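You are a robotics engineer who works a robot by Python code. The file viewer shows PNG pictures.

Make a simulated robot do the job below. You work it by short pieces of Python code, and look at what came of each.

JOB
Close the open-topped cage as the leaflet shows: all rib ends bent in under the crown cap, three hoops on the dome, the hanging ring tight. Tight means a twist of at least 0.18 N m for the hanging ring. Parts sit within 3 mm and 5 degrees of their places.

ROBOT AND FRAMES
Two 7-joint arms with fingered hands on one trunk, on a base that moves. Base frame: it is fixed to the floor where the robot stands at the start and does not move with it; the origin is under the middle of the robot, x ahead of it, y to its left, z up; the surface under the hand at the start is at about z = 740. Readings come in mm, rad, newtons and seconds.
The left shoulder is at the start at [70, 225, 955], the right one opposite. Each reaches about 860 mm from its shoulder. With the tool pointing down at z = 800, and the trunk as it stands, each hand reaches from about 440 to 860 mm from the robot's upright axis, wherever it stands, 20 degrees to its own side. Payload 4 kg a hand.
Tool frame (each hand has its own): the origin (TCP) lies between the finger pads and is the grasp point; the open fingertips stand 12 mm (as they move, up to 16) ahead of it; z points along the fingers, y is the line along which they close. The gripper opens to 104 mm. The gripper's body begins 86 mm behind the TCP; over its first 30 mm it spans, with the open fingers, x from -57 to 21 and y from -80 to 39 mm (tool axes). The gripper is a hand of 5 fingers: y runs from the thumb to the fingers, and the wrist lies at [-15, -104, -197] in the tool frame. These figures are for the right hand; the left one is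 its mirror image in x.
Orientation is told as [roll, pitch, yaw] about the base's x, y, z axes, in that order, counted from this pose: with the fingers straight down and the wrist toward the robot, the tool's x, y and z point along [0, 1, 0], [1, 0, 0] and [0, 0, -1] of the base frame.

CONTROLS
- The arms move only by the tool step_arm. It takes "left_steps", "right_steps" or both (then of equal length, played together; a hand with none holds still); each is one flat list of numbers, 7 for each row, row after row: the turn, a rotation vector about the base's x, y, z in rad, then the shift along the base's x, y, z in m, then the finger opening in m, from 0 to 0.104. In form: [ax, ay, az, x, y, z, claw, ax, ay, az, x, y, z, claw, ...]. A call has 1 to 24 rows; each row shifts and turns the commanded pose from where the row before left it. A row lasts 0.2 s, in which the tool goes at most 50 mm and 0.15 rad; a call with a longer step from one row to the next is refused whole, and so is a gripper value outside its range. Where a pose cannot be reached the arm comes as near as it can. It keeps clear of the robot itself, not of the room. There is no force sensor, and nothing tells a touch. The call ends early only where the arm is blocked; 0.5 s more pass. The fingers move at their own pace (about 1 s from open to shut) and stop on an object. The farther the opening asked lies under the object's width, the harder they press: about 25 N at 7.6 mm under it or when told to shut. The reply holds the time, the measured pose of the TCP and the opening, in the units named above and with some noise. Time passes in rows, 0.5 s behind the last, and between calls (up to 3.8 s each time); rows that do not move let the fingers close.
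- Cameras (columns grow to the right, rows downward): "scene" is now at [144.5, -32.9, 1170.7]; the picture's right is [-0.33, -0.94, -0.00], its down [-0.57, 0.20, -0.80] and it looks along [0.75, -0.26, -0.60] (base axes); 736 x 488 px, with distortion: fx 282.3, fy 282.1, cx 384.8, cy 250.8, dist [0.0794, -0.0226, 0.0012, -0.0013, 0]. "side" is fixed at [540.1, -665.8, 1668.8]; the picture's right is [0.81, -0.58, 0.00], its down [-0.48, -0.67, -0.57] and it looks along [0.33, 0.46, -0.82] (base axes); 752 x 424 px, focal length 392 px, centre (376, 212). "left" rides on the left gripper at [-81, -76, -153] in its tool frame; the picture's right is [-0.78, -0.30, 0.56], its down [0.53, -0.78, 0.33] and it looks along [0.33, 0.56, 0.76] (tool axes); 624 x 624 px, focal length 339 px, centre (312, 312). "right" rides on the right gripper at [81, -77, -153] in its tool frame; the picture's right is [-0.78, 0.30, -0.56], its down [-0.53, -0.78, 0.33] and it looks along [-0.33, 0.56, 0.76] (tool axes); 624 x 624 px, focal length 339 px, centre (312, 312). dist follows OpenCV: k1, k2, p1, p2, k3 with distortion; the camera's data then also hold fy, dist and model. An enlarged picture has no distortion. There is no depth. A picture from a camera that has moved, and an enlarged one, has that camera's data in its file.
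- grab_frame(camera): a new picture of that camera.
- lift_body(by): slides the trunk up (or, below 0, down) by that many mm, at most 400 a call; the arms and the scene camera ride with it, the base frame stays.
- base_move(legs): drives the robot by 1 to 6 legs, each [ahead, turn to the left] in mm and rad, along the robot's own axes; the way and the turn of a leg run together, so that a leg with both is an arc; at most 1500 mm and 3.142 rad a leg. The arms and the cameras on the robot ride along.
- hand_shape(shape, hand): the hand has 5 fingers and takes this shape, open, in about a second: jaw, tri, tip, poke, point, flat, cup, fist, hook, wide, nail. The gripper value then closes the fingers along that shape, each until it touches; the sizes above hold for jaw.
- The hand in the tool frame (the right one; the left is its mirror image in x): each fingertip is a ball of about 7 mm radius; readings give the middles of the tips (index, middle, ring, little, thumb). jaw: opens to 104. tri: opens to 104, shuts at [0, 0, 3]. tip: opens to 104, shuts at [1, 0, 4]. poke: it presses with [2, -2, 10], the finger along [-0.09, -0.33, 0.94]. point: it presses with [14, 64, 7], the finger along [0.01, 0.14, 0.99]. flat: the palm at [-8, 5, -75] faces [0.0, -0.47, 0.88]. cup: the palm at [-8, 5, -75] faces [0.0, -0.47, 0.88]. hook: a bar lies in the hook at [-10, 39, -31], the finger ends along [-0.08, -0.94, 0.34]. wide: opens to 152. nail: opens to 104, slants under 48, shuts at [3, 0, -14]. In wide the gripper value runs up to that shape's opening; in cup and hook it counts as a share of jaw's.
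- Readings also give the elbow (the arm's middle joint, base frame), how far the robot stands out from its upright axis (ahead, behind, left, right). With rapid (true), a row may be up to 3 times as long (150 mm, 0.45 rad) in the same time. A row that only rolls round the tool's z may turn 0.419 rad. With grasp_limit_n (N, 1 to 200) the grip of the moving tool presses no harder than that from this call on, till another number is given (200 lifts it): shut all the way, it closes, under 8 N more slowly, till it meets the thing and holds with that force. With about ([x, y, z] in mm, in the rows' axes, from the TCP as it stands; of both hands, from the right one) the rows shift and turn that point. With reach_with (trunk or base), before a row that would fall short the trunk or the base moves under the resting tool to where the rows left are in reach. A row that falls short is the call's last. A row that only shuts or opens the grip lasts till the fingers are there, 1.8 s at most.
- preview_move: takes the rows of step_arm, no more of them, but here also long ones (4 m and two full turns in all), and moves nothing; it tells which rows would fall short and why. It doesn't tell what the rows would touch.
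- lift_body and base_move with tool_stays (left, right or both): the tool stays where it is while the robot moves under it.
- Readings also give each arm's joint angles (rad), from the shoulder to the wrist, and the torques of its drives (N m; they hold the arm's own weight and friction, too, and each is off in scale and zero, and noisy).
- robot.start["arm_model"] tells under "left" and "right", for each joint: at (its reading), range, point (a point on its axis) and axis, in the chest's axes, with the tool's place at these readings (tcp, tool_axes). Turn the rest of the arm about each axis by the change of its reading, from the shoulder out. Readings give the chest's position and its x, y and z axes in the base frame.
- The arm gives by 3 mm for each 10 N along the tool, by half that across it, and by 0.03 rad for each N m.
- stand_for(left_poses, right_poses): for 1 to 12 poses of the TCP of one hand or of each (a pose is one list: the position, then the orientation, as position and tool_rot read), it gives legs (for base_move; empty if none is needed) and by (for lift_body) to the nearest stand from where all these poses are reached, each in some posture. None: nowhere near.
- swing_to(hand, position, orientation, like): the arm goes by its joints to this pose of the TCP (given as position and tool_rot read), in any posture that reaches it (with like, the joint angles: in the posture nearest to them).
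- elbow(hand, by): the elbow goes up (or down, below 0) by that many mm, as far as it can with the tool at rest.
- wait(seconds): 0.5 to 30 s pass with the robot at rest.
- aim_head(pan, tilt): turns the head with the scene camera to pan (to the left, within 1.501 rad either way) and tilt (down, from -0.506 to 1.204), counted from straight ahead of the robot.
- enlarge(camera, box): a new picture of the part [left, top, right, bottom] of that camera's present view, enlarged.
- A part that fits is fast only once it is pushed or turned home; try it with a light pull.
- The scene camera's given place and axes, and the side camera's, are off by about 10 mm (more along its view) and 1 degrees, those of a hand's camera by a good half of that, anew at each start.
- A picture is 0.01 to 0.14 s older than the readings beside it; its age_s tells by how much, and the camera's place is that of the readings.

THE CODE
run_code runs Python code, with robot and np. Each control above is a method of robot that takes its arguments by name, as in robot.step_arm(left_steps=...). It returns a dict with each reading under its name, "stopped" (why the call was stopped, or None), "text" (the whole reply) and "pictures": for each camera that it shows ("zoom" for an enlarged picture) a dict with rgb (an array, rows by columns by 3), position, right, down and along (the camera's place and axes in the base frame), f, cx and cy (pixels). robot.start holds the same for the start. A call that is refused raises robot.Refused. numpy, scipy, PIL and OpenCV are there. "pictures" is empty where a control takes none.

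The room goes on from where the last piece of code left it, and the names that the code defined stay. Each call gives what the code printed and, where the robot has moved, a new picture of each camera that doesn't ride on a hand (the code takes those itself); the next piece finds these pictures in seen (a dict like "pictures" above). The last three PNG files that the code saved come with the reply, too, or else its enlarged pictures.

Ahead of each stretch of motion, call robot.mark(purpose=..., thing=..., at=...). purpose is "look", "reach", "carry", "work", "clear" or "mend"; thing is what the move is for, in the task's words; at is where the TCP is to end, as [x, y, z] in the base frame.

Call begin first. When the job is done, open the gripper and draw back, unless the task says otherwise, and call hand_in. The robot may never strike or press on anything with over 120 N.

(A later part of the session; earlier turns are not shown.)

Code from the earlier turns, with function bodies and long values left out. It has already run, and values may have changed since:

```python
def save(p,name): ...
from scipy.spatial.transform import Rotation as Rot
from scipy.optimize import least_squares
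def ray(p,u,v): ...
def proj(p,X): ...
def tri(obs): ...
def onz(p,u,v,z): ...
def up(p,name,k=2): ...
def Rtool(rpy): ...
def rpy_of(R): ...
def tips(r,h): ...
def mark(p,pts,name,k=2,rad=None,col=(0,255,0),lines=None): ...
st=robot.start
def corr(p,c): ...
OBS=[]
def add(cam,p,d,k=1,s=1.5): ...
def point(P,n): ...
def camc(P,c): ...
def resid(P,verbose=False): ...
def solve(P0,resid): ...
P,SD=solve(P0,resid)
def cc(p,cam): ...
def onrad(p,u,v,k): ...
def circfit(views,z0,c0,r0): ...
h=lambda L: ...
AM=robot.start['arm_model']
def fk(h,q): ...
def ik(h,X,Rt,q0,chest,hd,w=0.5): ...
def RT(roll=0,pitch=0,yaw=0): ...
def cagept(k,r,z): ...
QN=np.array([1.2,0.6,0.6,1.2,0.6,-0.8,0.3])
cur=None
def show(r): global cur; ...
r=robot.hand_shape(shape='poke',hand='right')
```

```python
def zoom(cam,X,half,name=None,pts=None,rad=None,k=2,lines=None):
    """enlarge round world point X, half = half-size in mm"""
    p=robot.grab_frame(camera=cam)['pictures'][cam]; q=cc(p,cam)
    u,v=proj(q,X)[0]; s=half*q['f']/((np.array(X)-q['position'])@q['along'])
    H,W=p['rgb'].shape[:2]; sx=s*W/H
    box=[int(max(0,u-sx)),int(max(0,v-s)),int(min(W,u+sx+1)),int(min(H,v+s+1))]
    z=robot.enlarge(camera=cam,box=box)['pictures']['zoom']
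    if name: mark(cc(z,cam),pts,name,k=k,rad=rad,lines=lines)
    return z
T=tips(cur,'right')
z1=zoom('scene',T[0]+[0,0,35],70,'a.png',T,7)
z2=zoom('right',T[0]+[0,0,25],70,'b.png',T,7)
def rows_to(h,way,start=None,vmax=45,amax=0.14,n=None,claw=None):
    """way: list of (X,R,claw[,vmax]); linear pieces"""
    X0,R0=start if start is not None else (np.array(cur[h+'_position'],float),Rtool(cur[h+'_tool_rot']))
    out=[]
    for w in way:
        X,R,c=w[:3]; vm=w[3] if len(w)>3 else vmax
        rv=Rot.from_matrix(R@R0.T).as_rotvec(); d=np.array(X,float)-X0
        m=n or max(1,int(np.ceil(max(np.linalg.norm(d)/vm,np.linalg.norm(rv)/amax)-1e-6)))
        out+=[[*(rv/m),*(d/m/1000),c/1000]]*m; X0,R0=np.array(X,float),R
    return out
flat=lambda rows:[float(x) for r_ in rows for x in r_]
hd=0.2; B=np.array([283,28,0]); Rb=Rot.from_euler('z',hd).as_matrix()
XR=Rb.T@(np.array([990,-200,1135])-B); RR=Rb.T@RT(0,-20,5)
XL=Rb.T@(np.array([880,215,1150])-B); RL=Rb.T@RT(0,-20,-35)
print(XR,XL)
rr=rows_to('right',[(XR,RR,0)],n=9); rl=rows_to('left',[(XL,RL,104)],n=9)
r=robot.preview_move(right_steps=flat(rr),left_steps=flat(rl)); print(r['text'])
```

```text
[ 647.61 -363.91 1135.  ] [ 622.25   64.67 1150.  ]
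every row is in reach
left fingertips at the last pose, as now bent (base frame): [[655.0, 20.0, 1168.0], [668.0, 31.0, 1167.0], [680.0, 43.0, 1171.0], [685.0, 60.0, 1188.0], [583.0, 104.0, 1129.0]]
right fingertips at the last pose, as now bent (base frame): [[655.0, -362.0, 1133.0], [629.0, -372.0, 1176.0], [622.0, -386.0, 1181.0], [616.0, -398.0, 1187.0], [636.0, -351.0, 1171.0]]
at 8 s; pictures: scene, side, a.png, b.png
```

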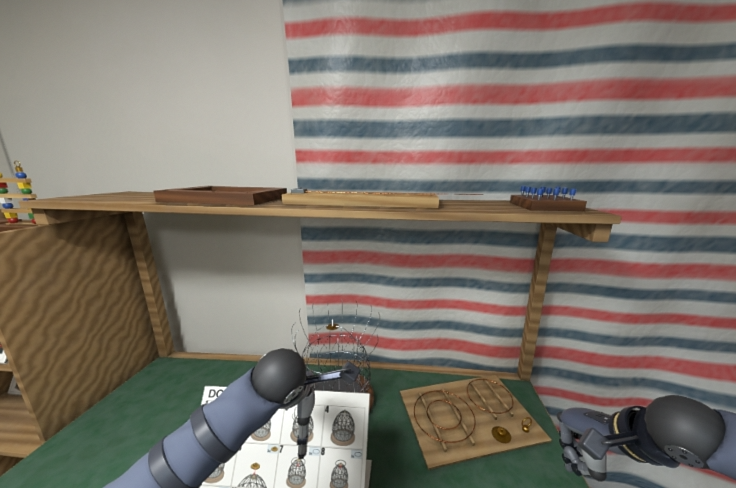

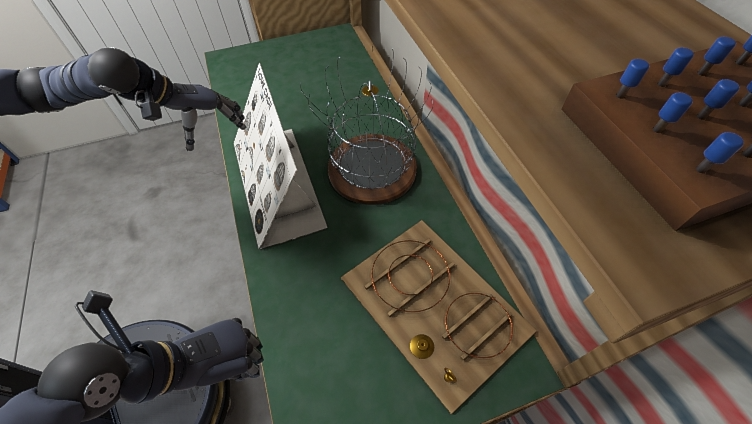

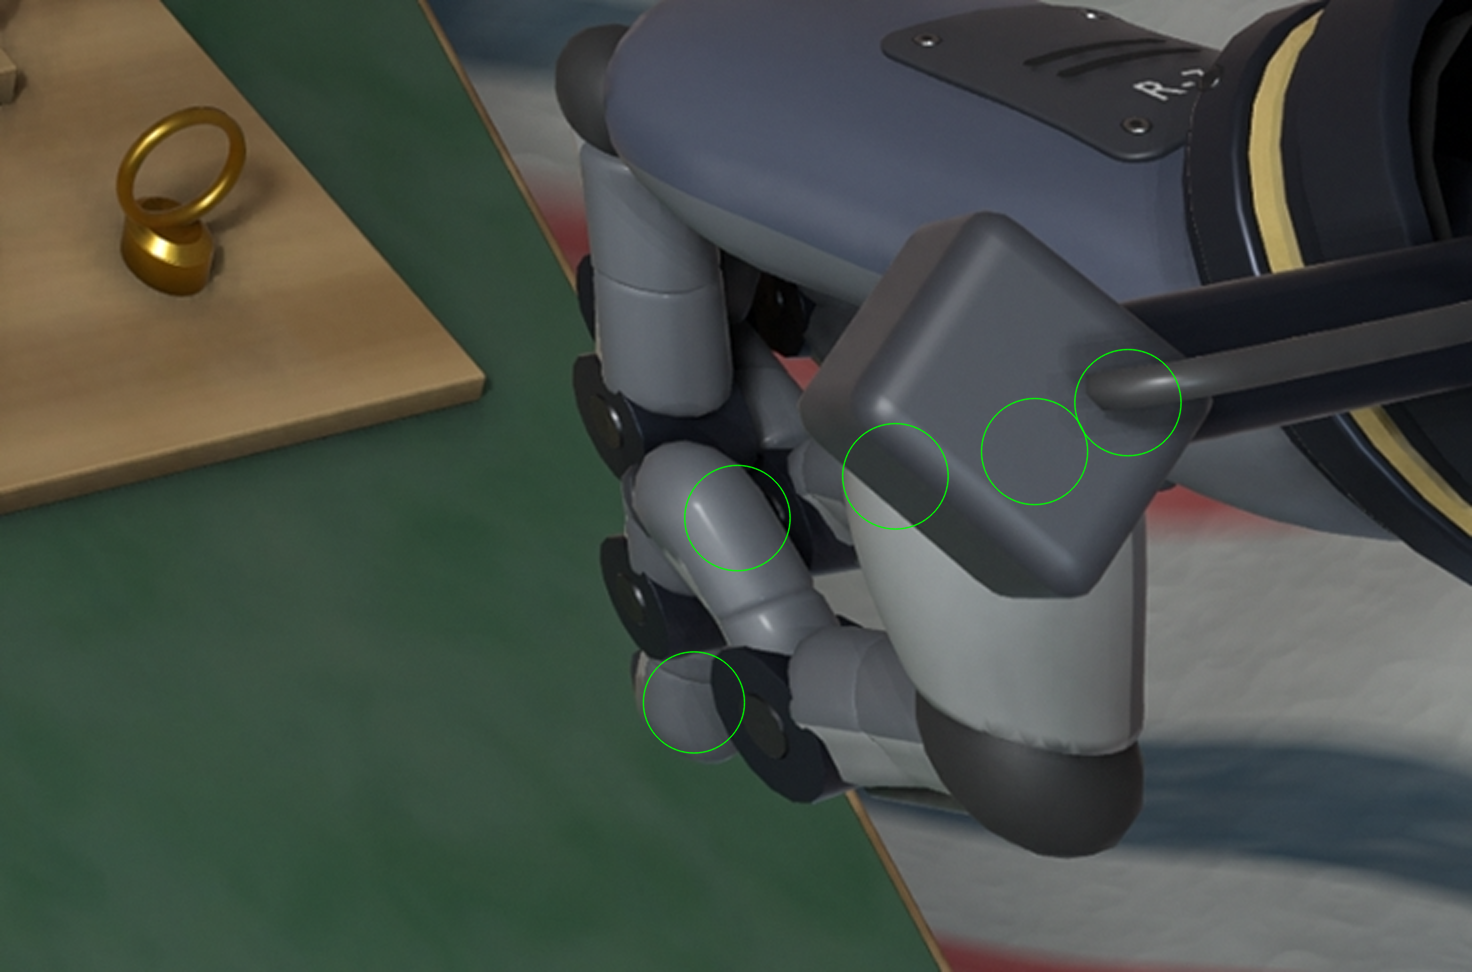

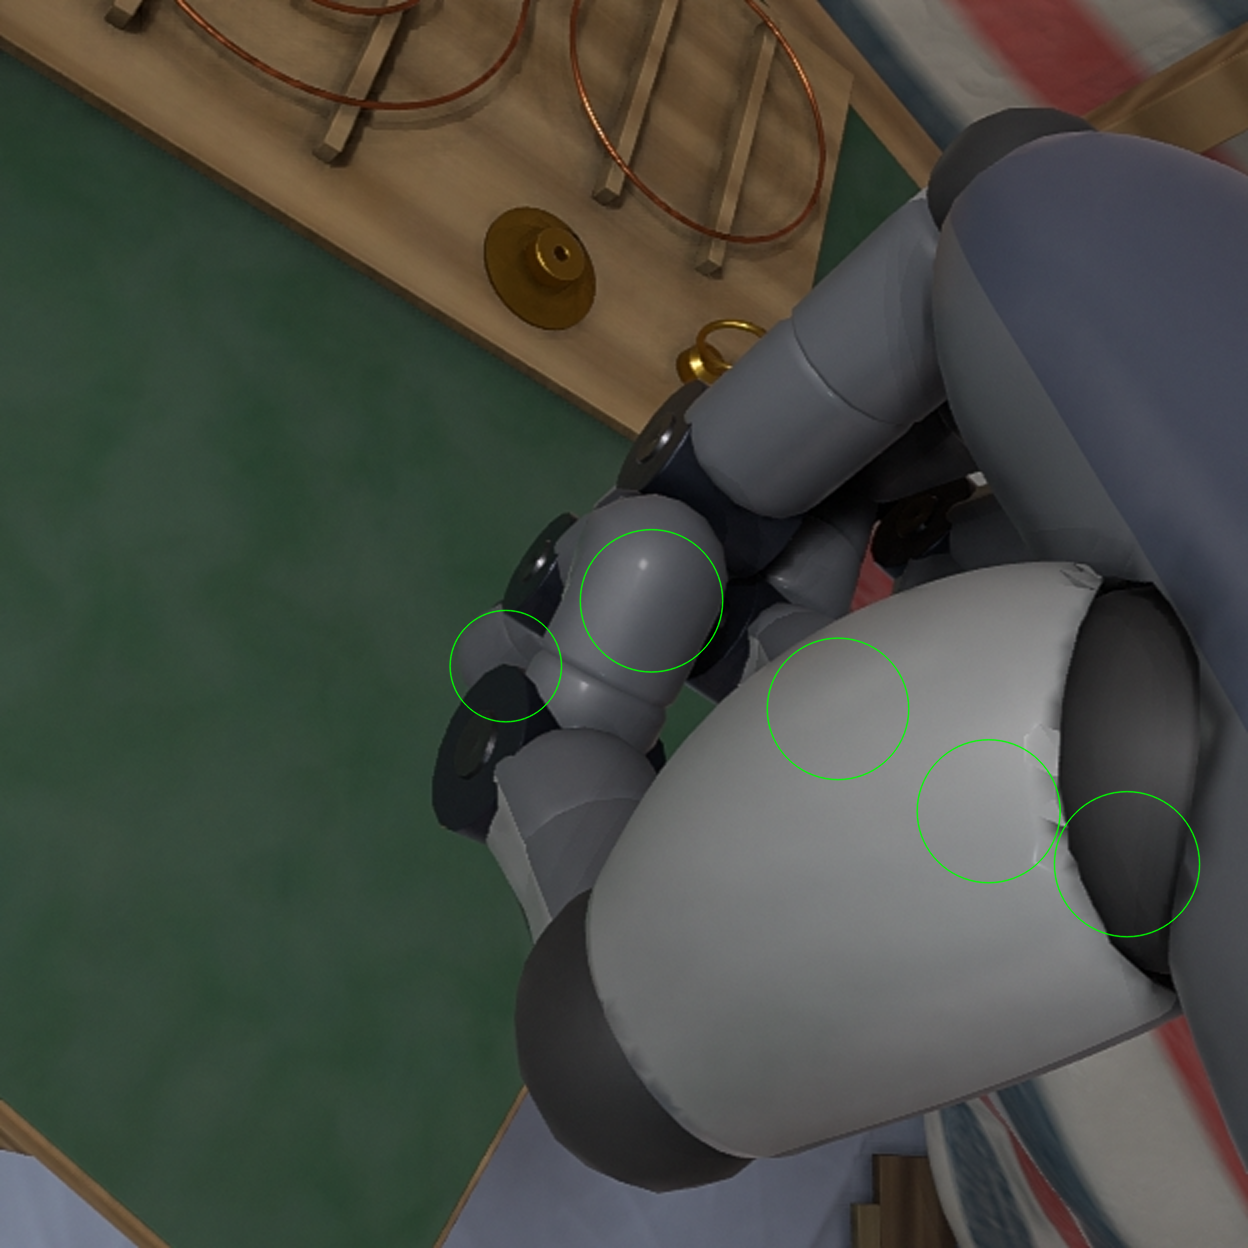

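```python
def simpath(h,way,q,chest,hd,X0,R0,verbose=True):
    for w in way:
        X,R=np.array(w[0],float),w[1]; rv=Rot.from_matrix(R@R0.T).as_rotvec(); n=max(2,int(max(np.linalg.norm(X-X0)/30,np.linalg.norm(rv)/.12)))
        em=0
        for i in range(1,n+1):
            q,e,pts=ik(h,X0+(X-X0)*i/n,Rot.from_rotvec(rv*i/n).as_matrix()@R0,q,chest,hd,w=1); em=max(em,e)
        if verbose: print(X.round(),round(em,1),q,'elb',pts[3].round(),'wr',pts[5].round())
        X0,R0=X,R
    return q
q=simpath('right',[(XR,RR)],np.array(cur['right_joint angles']),np.array([0,0,1288]),0,np.array(cur['right_position']),Rtool(cur['right_tool_rot']))
way=[(cagept(9,175,1045),RT(0,-10,10)),(cagept(9,30,1050),RT(0,0,10)),(cagept(12,150,1060),RT(0,-25,25)),(cagept(12,30,1050),RT(0,0,35)),(cagept(14,150,1060),RT(0,-25,20)),(cagept(14,30,1050),RT(0,0,0)),(cagept(15,150,1060),RT(0,-25,10)),([770,-510,900],RT()),([770,-510,762],RT())]
simpath('right',way,q,np.array([283,28,1288]),.2,np.array([990,-200,1135.]),RT(0,-20,5))
print('normal branch')
q,e,pts=ik('right',XR,RR,np.array([1.0,0.7,-0.6,1.4,0.9,-0.9,0.3]),np.array([0,0,1288]),0); print(q,e,pts[3]); QREADY=q
simpath('right',way,q,np.array([283,28,1288]),.2,np.array([990,-200,1135.]),RT(0,-20,5));
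```

```text
[ 648. -364. 1135.] 0.0 [ 0.84  0.98 -0.59  1.78  0.65 -1.15  0.66] elb [ 224. -493. 1172.] wr [ 481. -360. 1285.]
[1006. -174. 1045.] 0.0 [ 0.85  0.85 -0.68  1.56  0.72 -1.1   0.5 ] elb [ 621. -377. 1149.] wr [ 874. -213. 1221.]
[ 987.  -30. 1050.] 0.0 [ 1.04  0.52 -0.82  1.45  0.63 -1.41  0.64] elb [ 681. -274. 1150.] wr [ 887.  -63. 1247.]
[1128.  -40. 1060.] 0.0 [ 1.08  0.45 -0.77  0.96  0.84 -0.65  0.05] elb [ 691. -253. 1159.] wr [ 973. -128. 1195.]
[1013.   -8. 1050.] 0.0 [ 1.14  0.49 -0.87  1.21  0.96 -1.2   0.1 ] elb [ 695. -263. 1174.] wr [ 936.  -81. 1247.]
[1114.   74. 1060.] 0.0 [ 1.12  0.24 -0.86  0.93  0.42 -0.72  0.5 ] elb [ 701. -181. 1159.] wr [ 951.   -1. 1195.]
[1010.   14. 1050.] 0.0 [ 1.09  0.33 -0.82  1.26  0.45 -1.46  0.79] elb [ 697. -211. 1154.] wr [ 905.   -1. 1247.]
[1075.  118. 1060.] 0.0 [ 1.1   0.16 -0.94  1.06  0.11 -0.96  0.89] elb [ 695. -155. 1149.] wr [ 902.   73. 1195.]
[ 770. -510.  900.] 0.0 [-0.12  1.79 -0.85  1.58  0.83  0.05  1.06] elb [ 480. -493. 1345.] wr [ 666. -525. 1097.]
[ 770. -510.  762.] 0.8 [ 0.06  1.36 -0.96  1.22 -0.22  0.06  1.82] elb [ 476. -488. 1203.] wr [ 666. -525.  959.]
normal branch
[ 0.82  0.96 -0.55  1.78  0.64 -1.17  0.64] 0.0016508764267147023 [ 225.39 -489.39 1165.01]
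[1006. -174. 1045.] 0.0 [ 0.83  0.83 -0.64  1.56  0.71 -1.12  0.48] elb [ 620. -374. 1143.] wr [ 874. -213. 1221.]
[ 987.  -30. 1050.] 0.0 [ 1.02  0.5  -0.79  1.45  0.61 -1.42  0.62] elb [ 680. -271. 1145.] wr [ 887.  -63. 1247.]
[1128.  -40. 1060.] 0.0 [ 1.07  0.44 -0.74  0.96  0.83 -0.66  0.03] elb [ 690. -251. 1156.] wr [ 973. -128. 1195.]
[1013.   -8. 1050.] 0.0 [ 1.12  0.48 -0.84  1.21  0.94 -1.21  0.09] elb [ 694. -260. 1170.] wr [ 936.  -81. 1247.]
[1114.   74. 1060.] 0.0 [ 1.11  0.23 -0.83  0.93  0.41 -0.72  0.48] elb [ 700. -179. 1157.] wr [ 951.   -1. 1195.]
[1010.   14. 1050.] 0.0 [ 1.08  0.31 -0.79  1.26  0.43 -1.47  0.77] elb [ 695. -208. 1150.] wr [ 905.   -1. 1247.]
[1075.  118. 1060.] 0.0 [ 1.09  0.15 -0.92  1.06  0.1  -0.96  0.87] elb [ 694. -152. 1146.] wr [ 902.   73. 1195.]
[ 770. -510.  900.] 0.0 [-0.11  1.79 -0.86  1.58  0.78  0.05  1.1 ] elb [ 480. -493. 1344.] wr [ 666. -525. 1097.]
[ 770. -510.  762.] 0.8 [ 0.06  1.36 -0.96  1.22 -0.23  0.06  1.83] elb [ 476. -488. 1202.] wr [ 666. -525.  959.]
at 8 s; pictures: none, as the robot has not moved
```

```python
robot.mark(purpose='reach',thing='rib ends',at=[990,-200,1135])
rr=rows_to('right',[(XR,RR,0)],n=7); rl=rows_to('left',[(XL,RL,104)],n=7)
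r=robot.step_arm(right_steps=flat(rr),left_steps=flat(rl)); show(r)
if r['stopped'] is None and r['right_elbow'][2]>1050:
    r=robot.base_move(legs=[[285,0.2]]); show(r)
    r=robot.aim_head(pan=-0.3,tilt=0.72); show(r)
```

```text
t 10.3 stopped None
left [ 619.3   63.7 1151.6] [ -0.06 -20.05 -46.18] w 103.9 elb [ 324.  391. 1154.] q [ 1.03  0.56 -0.76  1.72  1.09 -1.09  0.04]
right [ 644.3 -365.1 1134. ] [ -0.11 -19.82  -6.42] w 0.2 elb [ 222. -490. 1162.] q [ 0.8   0.96 -0.53  1.79  0.64 -1.18  0.63]
base [-1.9, -0.3, 0.001] chest [-0.6, -0.2, 1291.0]
t 12.9 stopped None
left [ 882.8  213.4 1151.7] [ -0.17 -20.   -34.89] w 103.9 elb [ 527.  474. 1153.] q [ 1.03  0.56 -0.76  1.72  1.09 -1.09  0.04]
right [ 992.  -203.7 1134. ] [ -0.06 -19.88   4.76] w 0.2 elb [ 603. -410. 1165.] q [ 0.8   0.96 -0.53  1.79  0.64 -1.17  0.63]
base [287.8, 27.8, 0.197] chest [287.3, 28.5, 1289.3]
t 14.2 stopped None
left [ 882.   213.  1150.8] [ -0.17 -20.   -34.89] w 103.9 elb [ 527.  474. 1153.] q [ 1.03  0.56 -0.76  1.72  1.09 -1.09  0.04]
right [ 992.2 -203.1 1134.5] [  0.11 -19.77   4.87] w 0.2 elb [ 603. -410. 1165.] q [ 0.8   0.96 -0.53  1.79  0.64 -1.17  0.63]
base [287.7, 27.8, 0.197] chest [287.4, 28.6, 1289.6]
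at 14 s; pictures: scene, side
```

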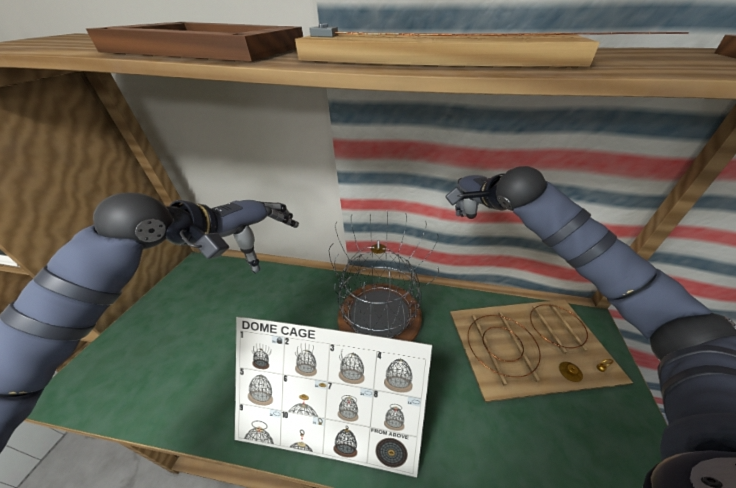

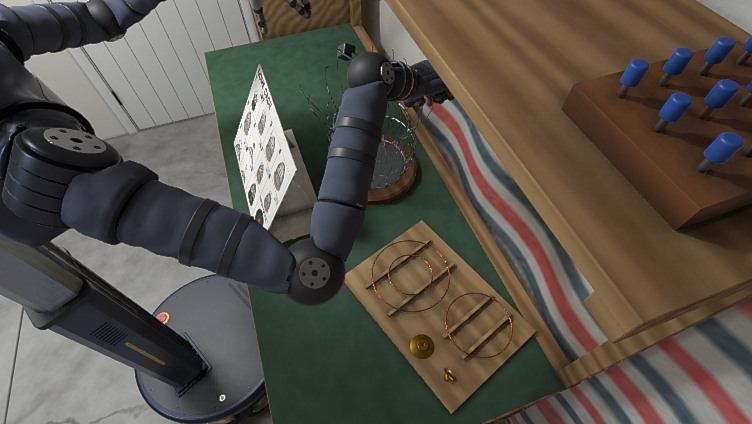

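```python
PROF=np.array([[101.5,945],[93.5,965.5],[83,985.5],[61.5,1015],[36.3,1038],[24,1043.3],[11,1043.3]])
def ribline(k,alpha):
    d=PROF-PROF[0]; a=np.radians(alpha); c,s=np.cos(a),np.sin(a)
    return np.array([cagept(k,P['rh']+x*c+z*s,P['zh']-x*s+z*c) for x,z in d])
A0=np.degrees(np.arctan2(90.5,98.3))
ALP={k:(P[f'a{k}']+A0 if k%8 else 0) for k in range(16)}
print(ALP)
def model_lines(): return [ribline(k,ALP[k]) for k in range(16)]
CP=lambda: np.array([point(P,f'h{k}') for k in range(16)]+[point(P,'stud')]+[ribline(k,ALP[k])[-1] for k in range(16)])
s2=zoom('scene',cagept(0,0,1020),150,'a.png',CP())
l2=zoom('left',cagept(0,0,1020),160,'b.png',CP())
r2=robot.grab_frame(camera='right')['pictures']['right']; mark(cc(r2,'right'),CP(),'c.png')
```

```text
{0: 0, 1: np.float64(47.64232691757304), 2: np.float64(47.66077552065256), 3: np.float64(72.55204860874396), 4: np.float64(63.55275682860962), 5: np.float64(52.768775688943485), 6: np.float64(57.46442304782334), 7: np.float64(71.40585035191293), 8: 0, 9: np.float64(67.36244359423512), 10: np.float64(67.42771256460674), 11: np.float64(59.88345993833651), 12: np.float64(53.54481837292133), 13: np.float64(47.32072495602393), 14: np.float64(56.60372837889877), 15: np.float64(57.713395353738356)}
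at 14 s; pictures: a.png, b.png, c.png
```

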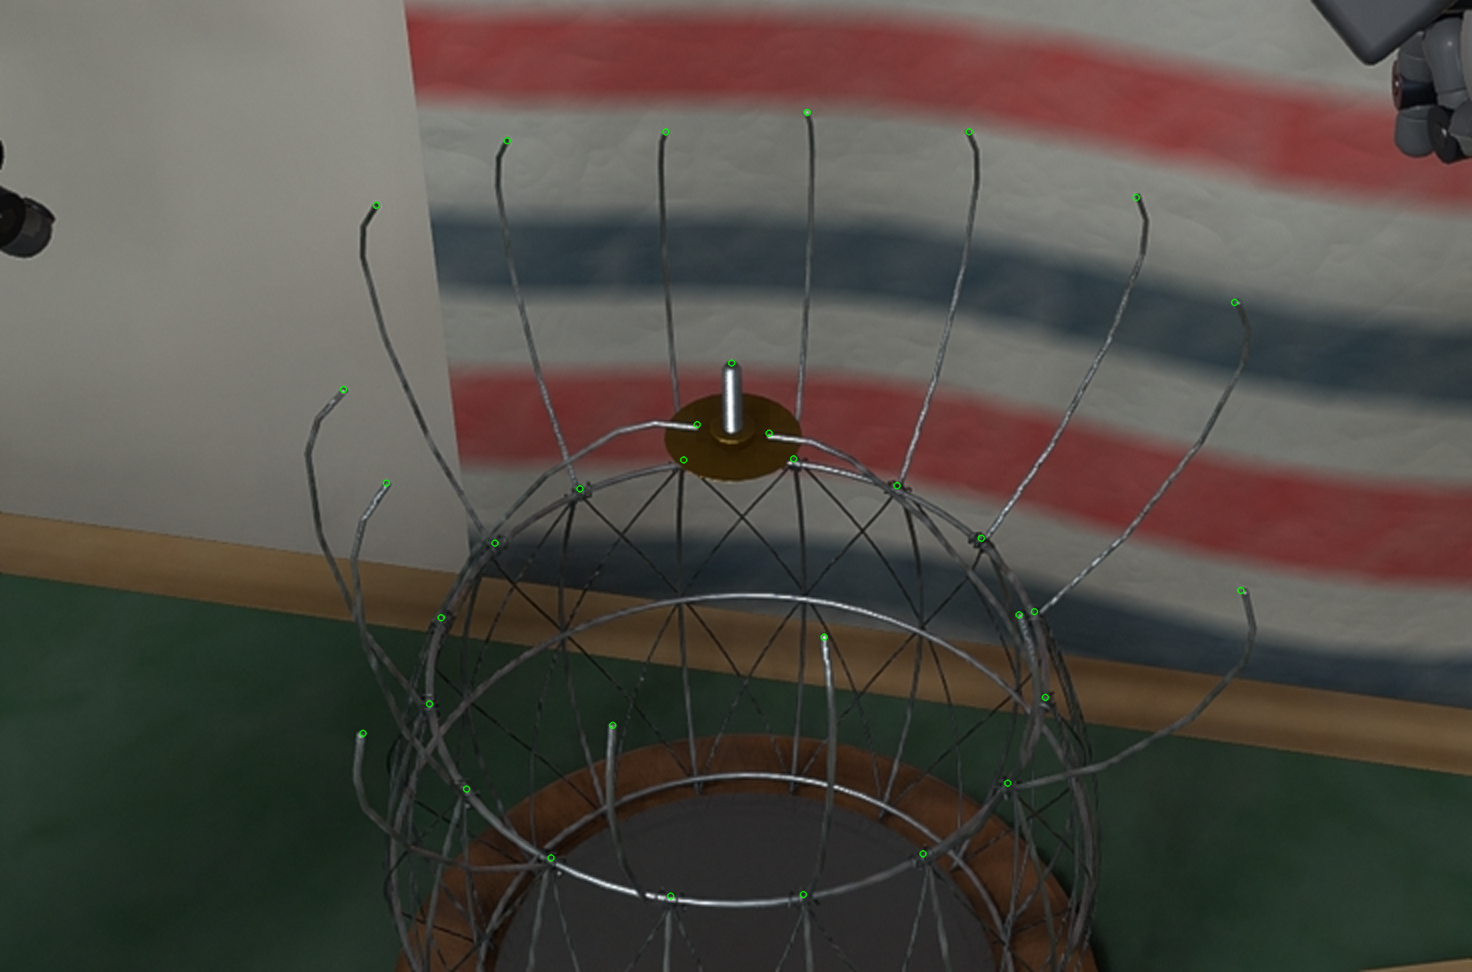

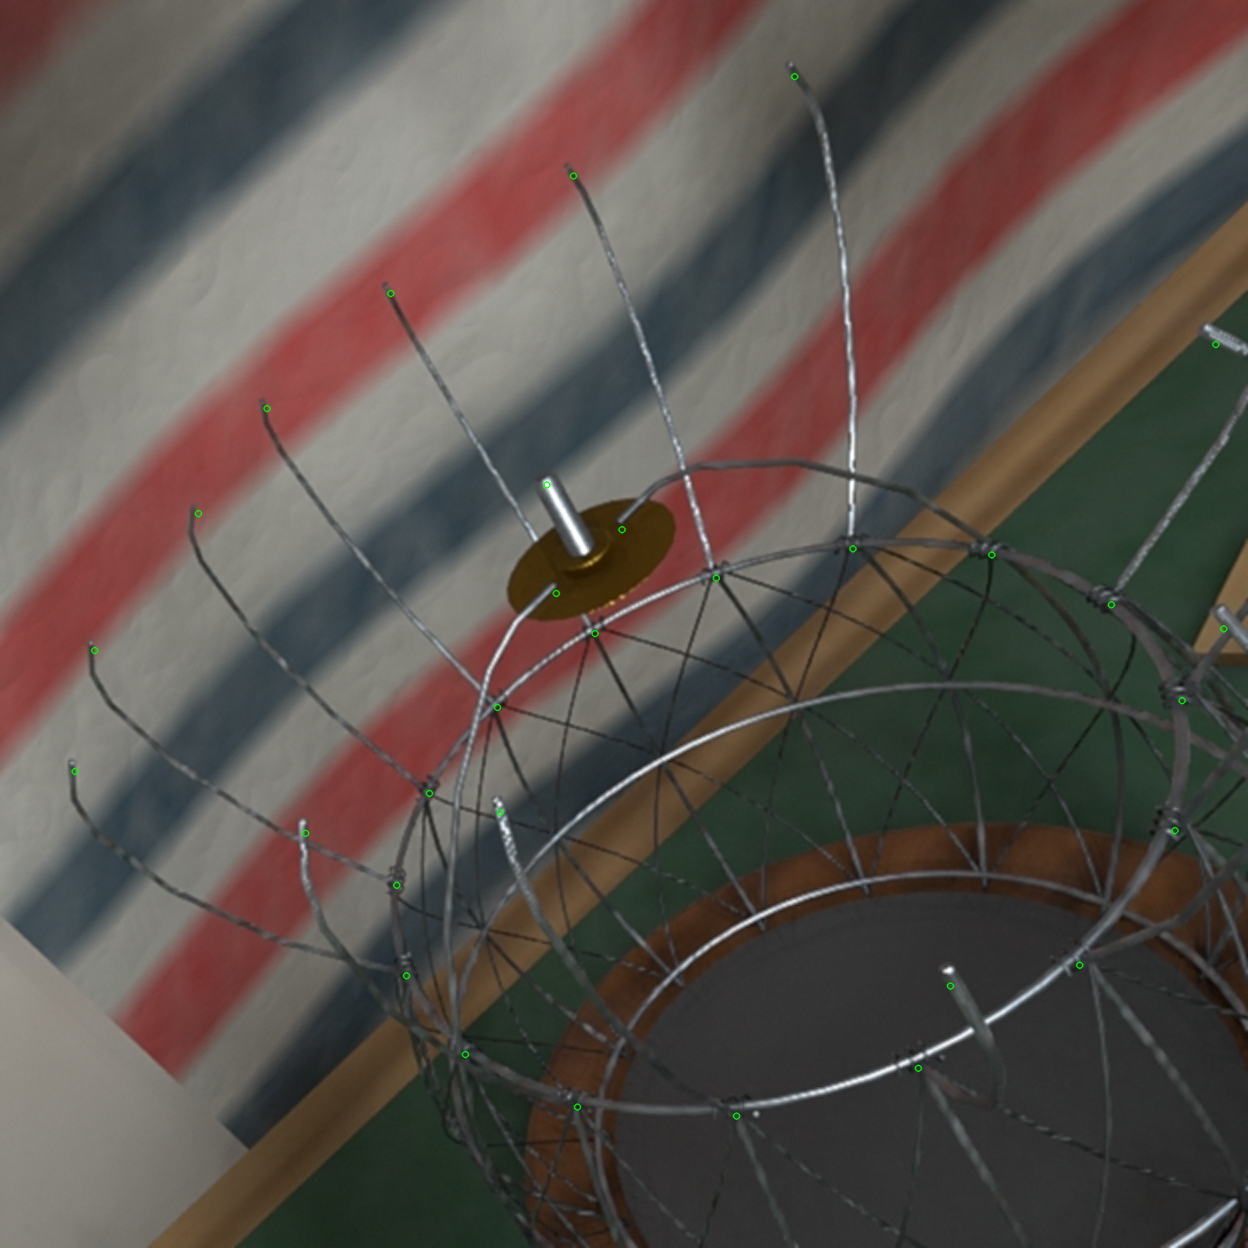

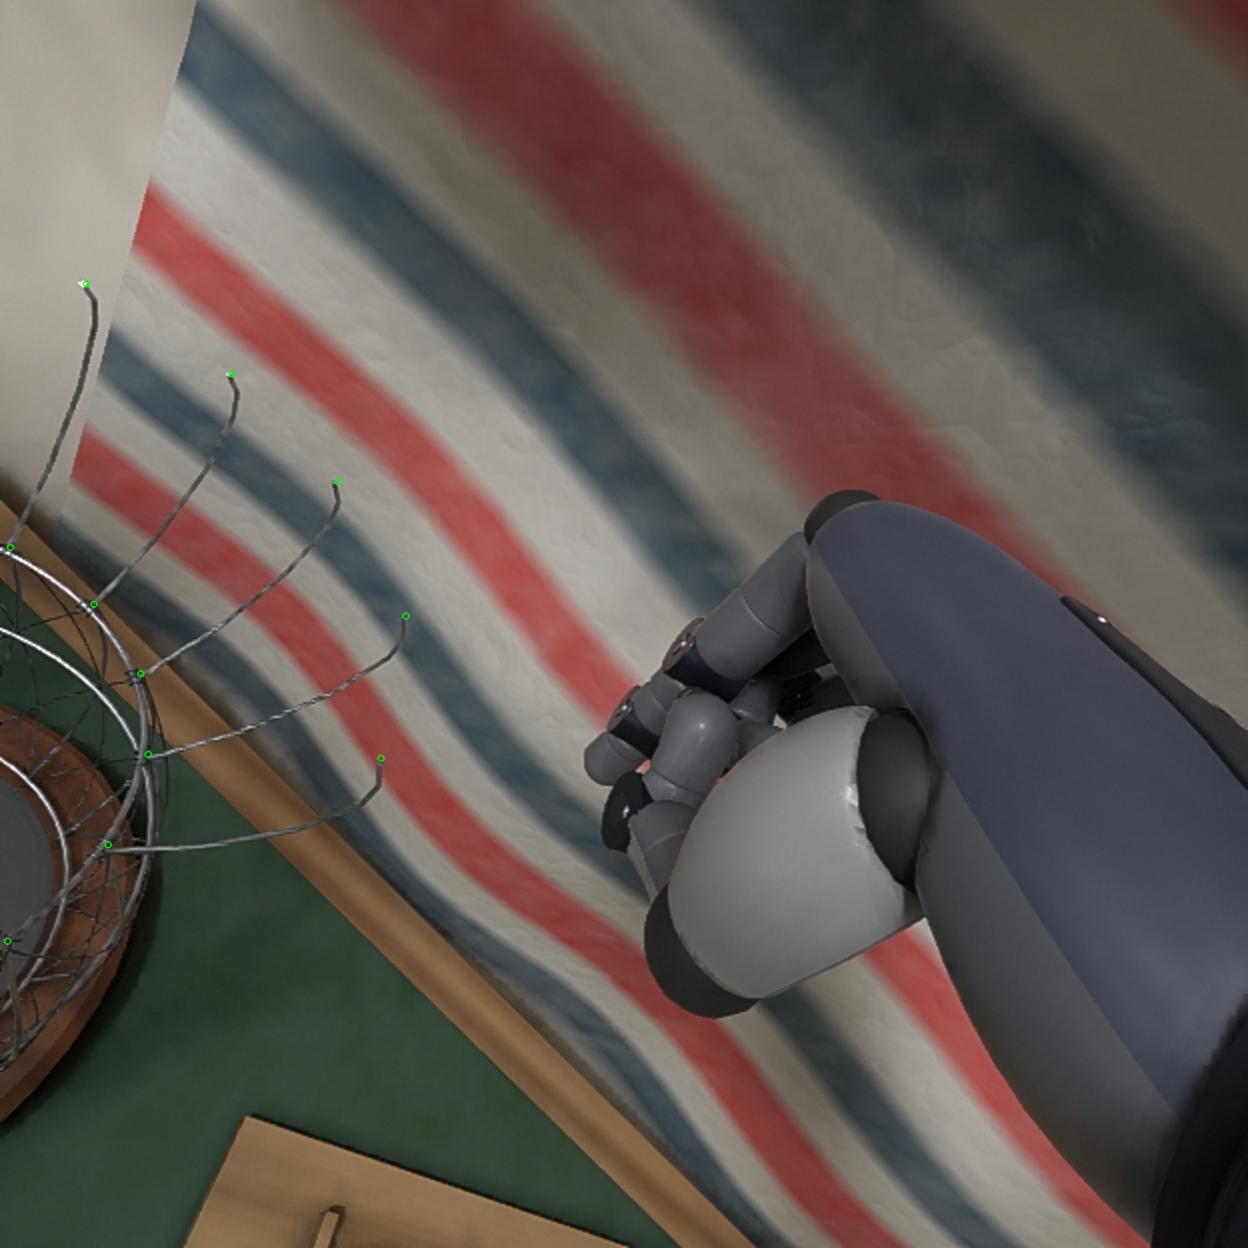

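```python
def addnear(cam,p,uvs,k=2,s=1.5):
    names=[f'h{i}' for i in range(16)]+[f't{i}' for i in range(16) if i%8]+['stud']
    pr=proj(cc(p,cam),np.array([point(P,n) for n in names]))
    for u,v in uvs:
        d=np.linalg.norm(pr-[u/k,v/k],axis=1); i=d.argmin(); OBS.append((cam,p,names[i],u/k,v/k,s))
addnear('scene',s2,[(377,205),(507,141),(666,133),(807,114),(969,133),(1138,197),(1238,303),(1244,591),(824,637),(613,726),(361,734),(387,484),(344,390),(732,366),(580,490),(497,543),(897,487),(982,540),(670,898),(803,897),(925,856),(1009,784),(551,860)])
addnear('left',l2,[(791,65),(567,165),(385,285),(262,401),(194,508),(92,644),(72,762),(303,822),(498,800),(948,969),(546,482),(987,549),(851,544),(714,574),(592,629),(495,703),(428,789),(396,881),(404,968),(1105,598),(1177,692),(1168,823),(1074,958),(915,1060),(732,1108),(576,1102)],s=2)
addnear('right',r2,[(83,284),(230,375),(336,483),(404,619),(379,761),(8,548),(91,605),(137,676),(145,756),(105,848)],s=1)
P,SD=solve(P,resid); resid(P,True)
print({k:float(round(v,1)) for k,v in P.items() if k[0]!='l' or k[:4]=='left'})
ALP={k:(P[f'a{k}']+A0 if k%8 else 0) for k in range(16)}
T=tips(cur,'right')
z1=zoom('side',T[0]+[0,0,25],60,'a.png',T,7)
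z3=zoom('scene',T[0]+[0,0,25],60,'b.png',T,7)
l3=robot.grab_frame(camera='left')['pictures']['left']; mark(cc(l3,'left'),np.vstack([T,tips(cur,'left')]),'c.png',rad=7)
```

```text
side h6 [2.82 0.83]
left h5 [-0.75 -3.38]
side t9 [-2.79  1.31]
left L4 [-4.49 -8.86]
{'cx': 982.4, 'cy': -1.4, 'phi': 74.9, 'rh': 101.6, 'zh': 945.2, 'zs': 1068.9, 'zp': 1041.7, 'Lr': 134.6, 'a0': 0.0, 'a1': 5.0, 'a2': 5.0, 'a3': 29.8, 'a4': 20.9, 'a5': 10.0, 'a6': 14.8, 'a7': 28.7, 'a8': -0.0, 'a9': 24.6, 'a10': 24.7, 'a11': 17.1, 'a12': 10.8, 'a13': 4.6, 'a14': 13.9, 'a15': 14.9, 'Ax': 709.2, 'Ay': -254.7, 'Az': 745.8, 'Bx': 988.0, 'By': -238.5, 'Bz': 746.1, 'Cx': 1010.0, 'Cy': -638.6, 'Cz': 745.8, 'Dx': 733.0, 'Dy': -653.9, 'Dz': 746.0, 'capx': 768.9, 'capy': -509.4, 'capz': 765.1, 'scene0': 2.7, 'scene1': -6.6, 'scene2': -24.3, 'scene3': 8.4, 'scene4': -18.8, 'scene5': -15.1, 'side0': 0.1, 'side1': -2.5, 'side2': 2.6, 'side3': -2.3, 'side4': -13.2, 'side5': -2.1, 'left0': -4.1, 'left1': -4.2, 'left2': 14.5, 'left3': -0.0, 'left4': -6.3, 'left5': -16.0, 'right0': 4.0, 'right1': -4.5, 'right2': 8.8, 'right3': -4.7, 'right4': -6.6, 'right5': -0.4}
at 14 s; pictures: a.png, b.png, c.png
```

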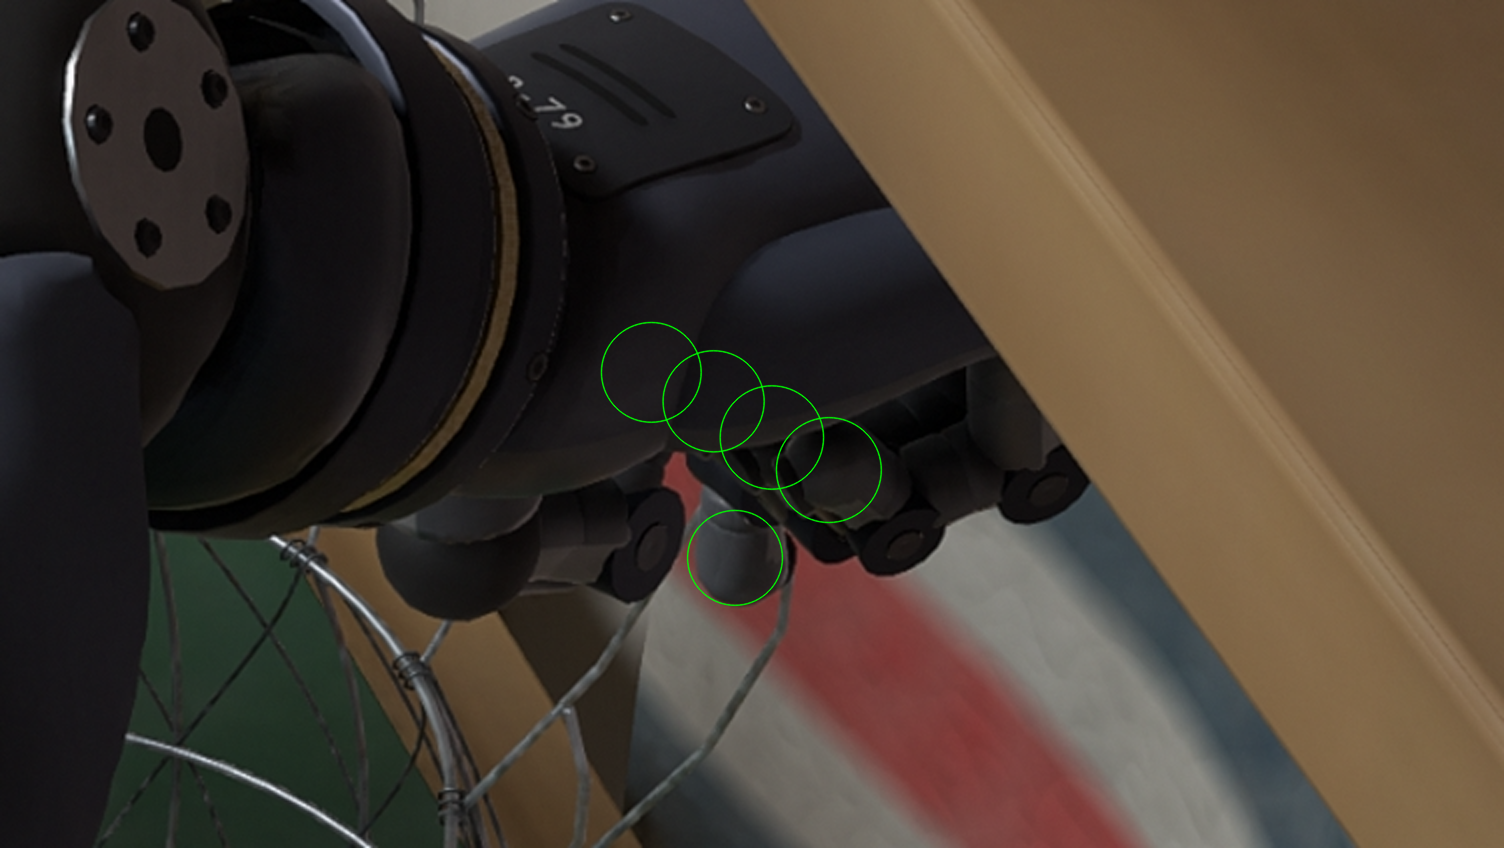

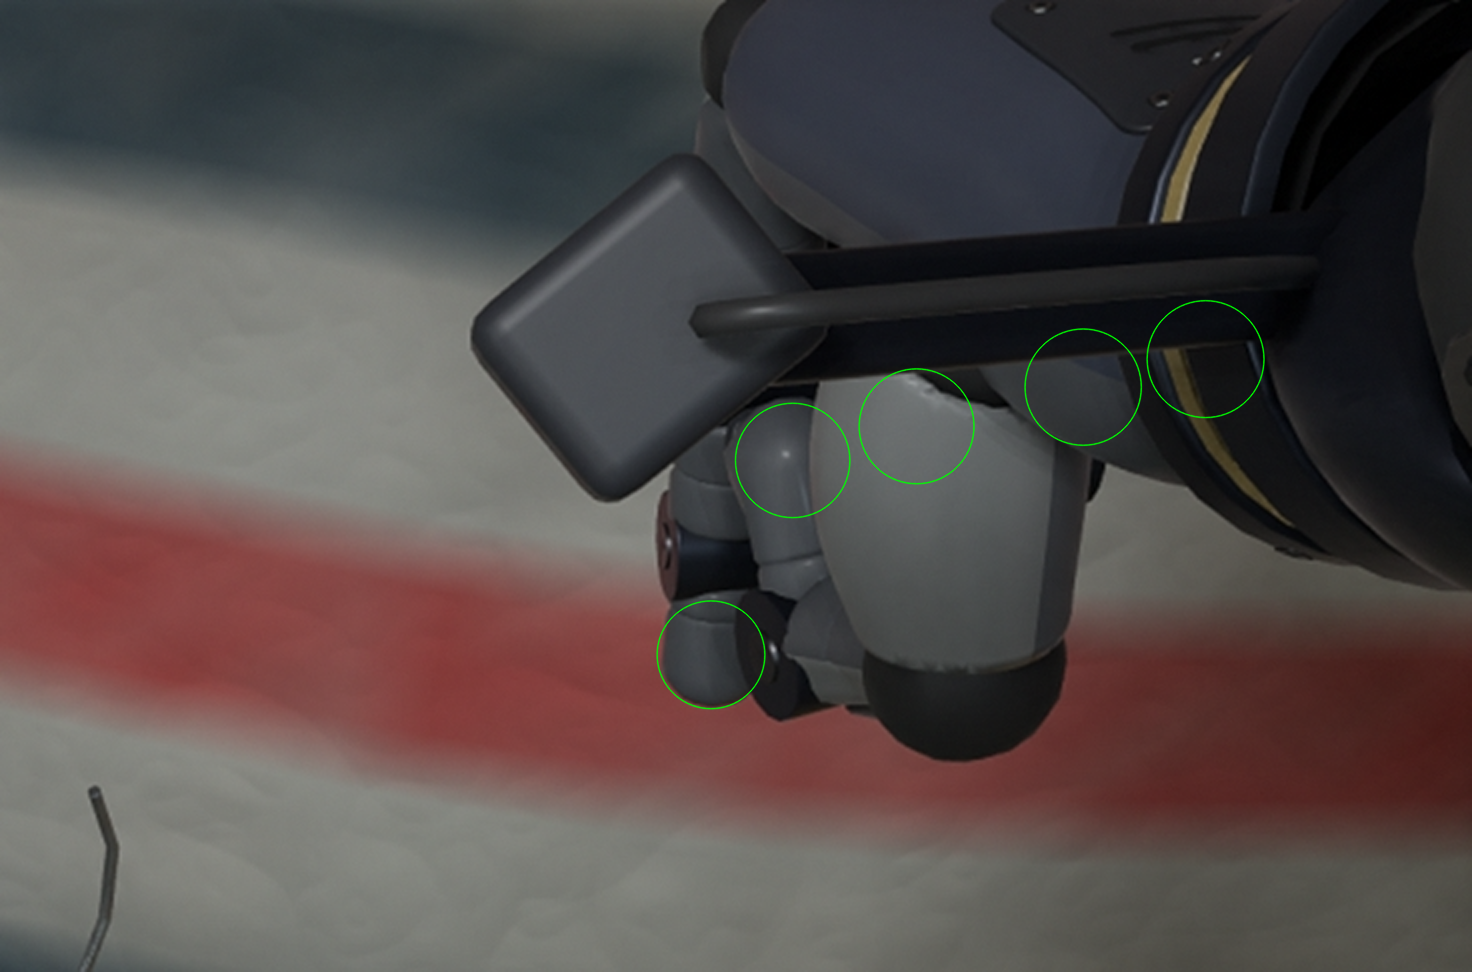

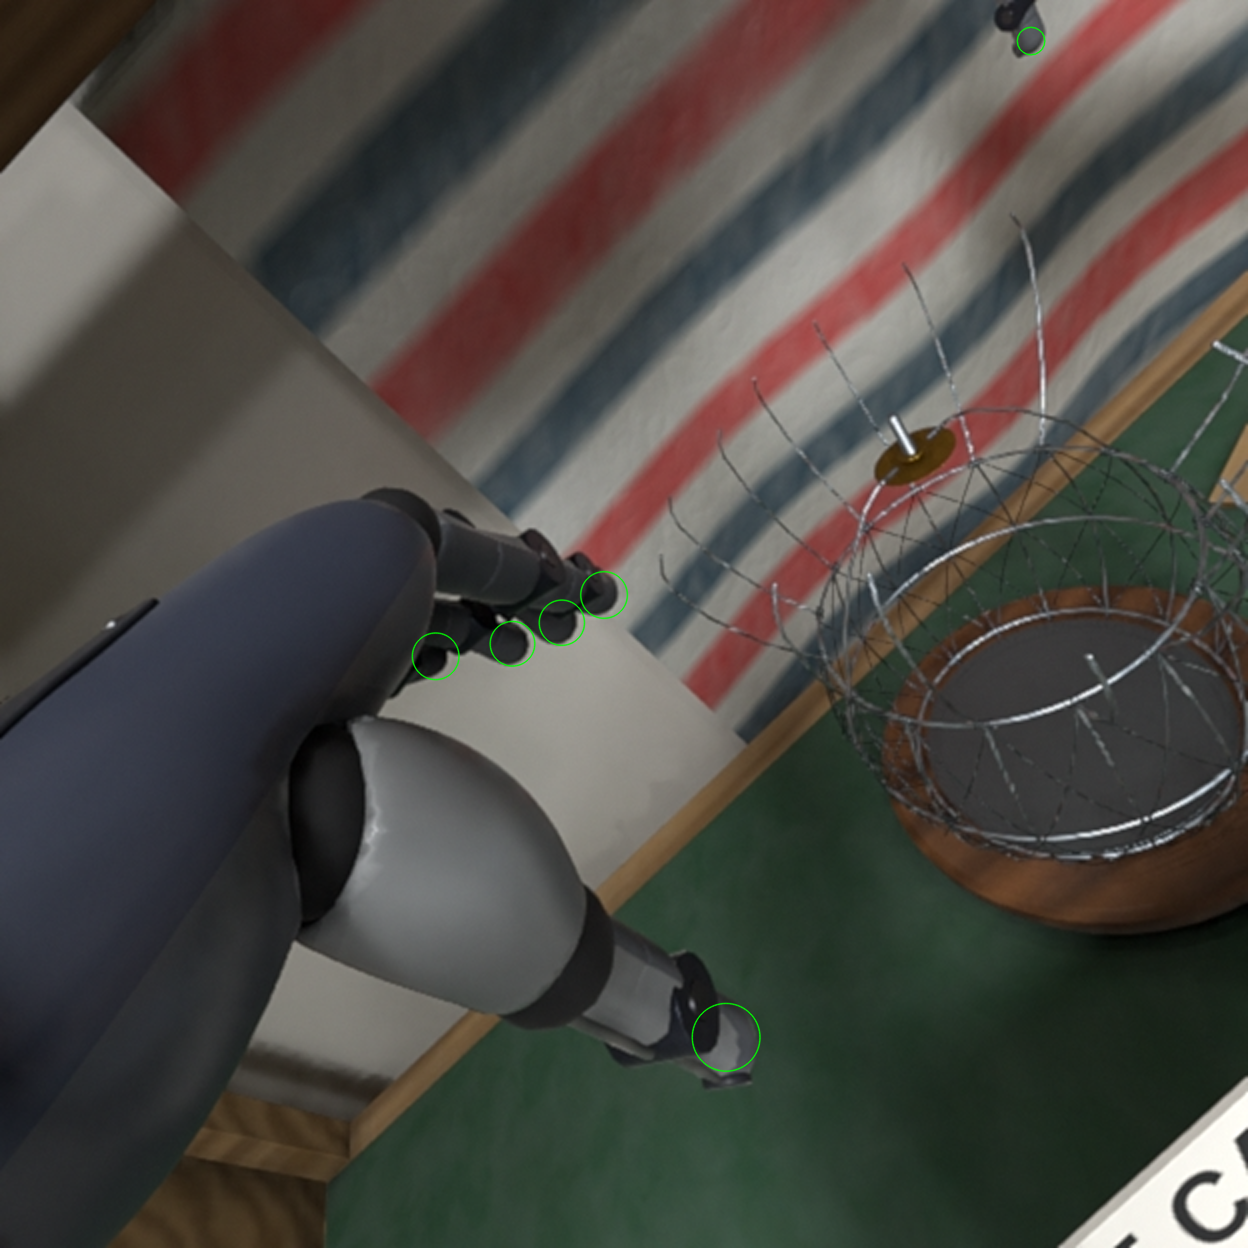

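```python
def totool(X,r=None,h='right'):
    r=r or cur; return Rtool(r[h+'_tool_rot']).T@(np.array(X)-r[h+'_position'])
a=cc(z1,'side');b=cc(z3,'scene')
X,e=tri([(a,458/2,550/2),(b,963/2,668/2)]); print('thumb MCP',totool(X),e)
X,e=tri([(a,635/2,530/2),(b,815/2,650/2)]); print('thumb IP',totool(X),e)
Rr=Rtool(cur['right_tool_rot'])
for n,uv,x in [('little DIP',(903,545),-47),('little PIP',(1047,487),-52),('ring DIP',(835,530),-35)]:
    o,d=ray(a,uv[0]/2,uv[1]/2); o=totool(o); d=Rr.T@d; print(n,o+d*(x-o[0])/d[0])
o,d=ray(b,668/2,545/2); o=totool(o); d=Rr.T@d; print('index DIP',o+d*(11-o[0])/d[0])
print(cur['right_fingertips'])
# noise of readings
Rs=[robot.wait(seconds=0.5) for i in range(0)]
r=robot.enlarge(camera='left',box=[470,0,560,60]); mark(cc(r['pictures']['zoom'],'left'),T,'a.png',rad=7,k=1)
```

```text
thumb MCP [  0.31 -43.05 -51.26] [0.5, 0.5]
thumb IP [  1.36 -15.4  -21.33] [1.2, 1.2]
little DIP [-47.    -4.99 -48.59]
little PIP [-52.    16.43 -41.77]
ring DIP [-35.    -6.75 -43.89]
index DIP [ 11.     7.72 -12.67]
[[2.5, 1.4, 3.2], [-7.9, -2.9, -46.5], [-24.8, -6.5, -55.9], [-38.0, -7.9, -61.0], [6.2, -2.4, -41.3]]
at 14 s; pictures: a.png
```

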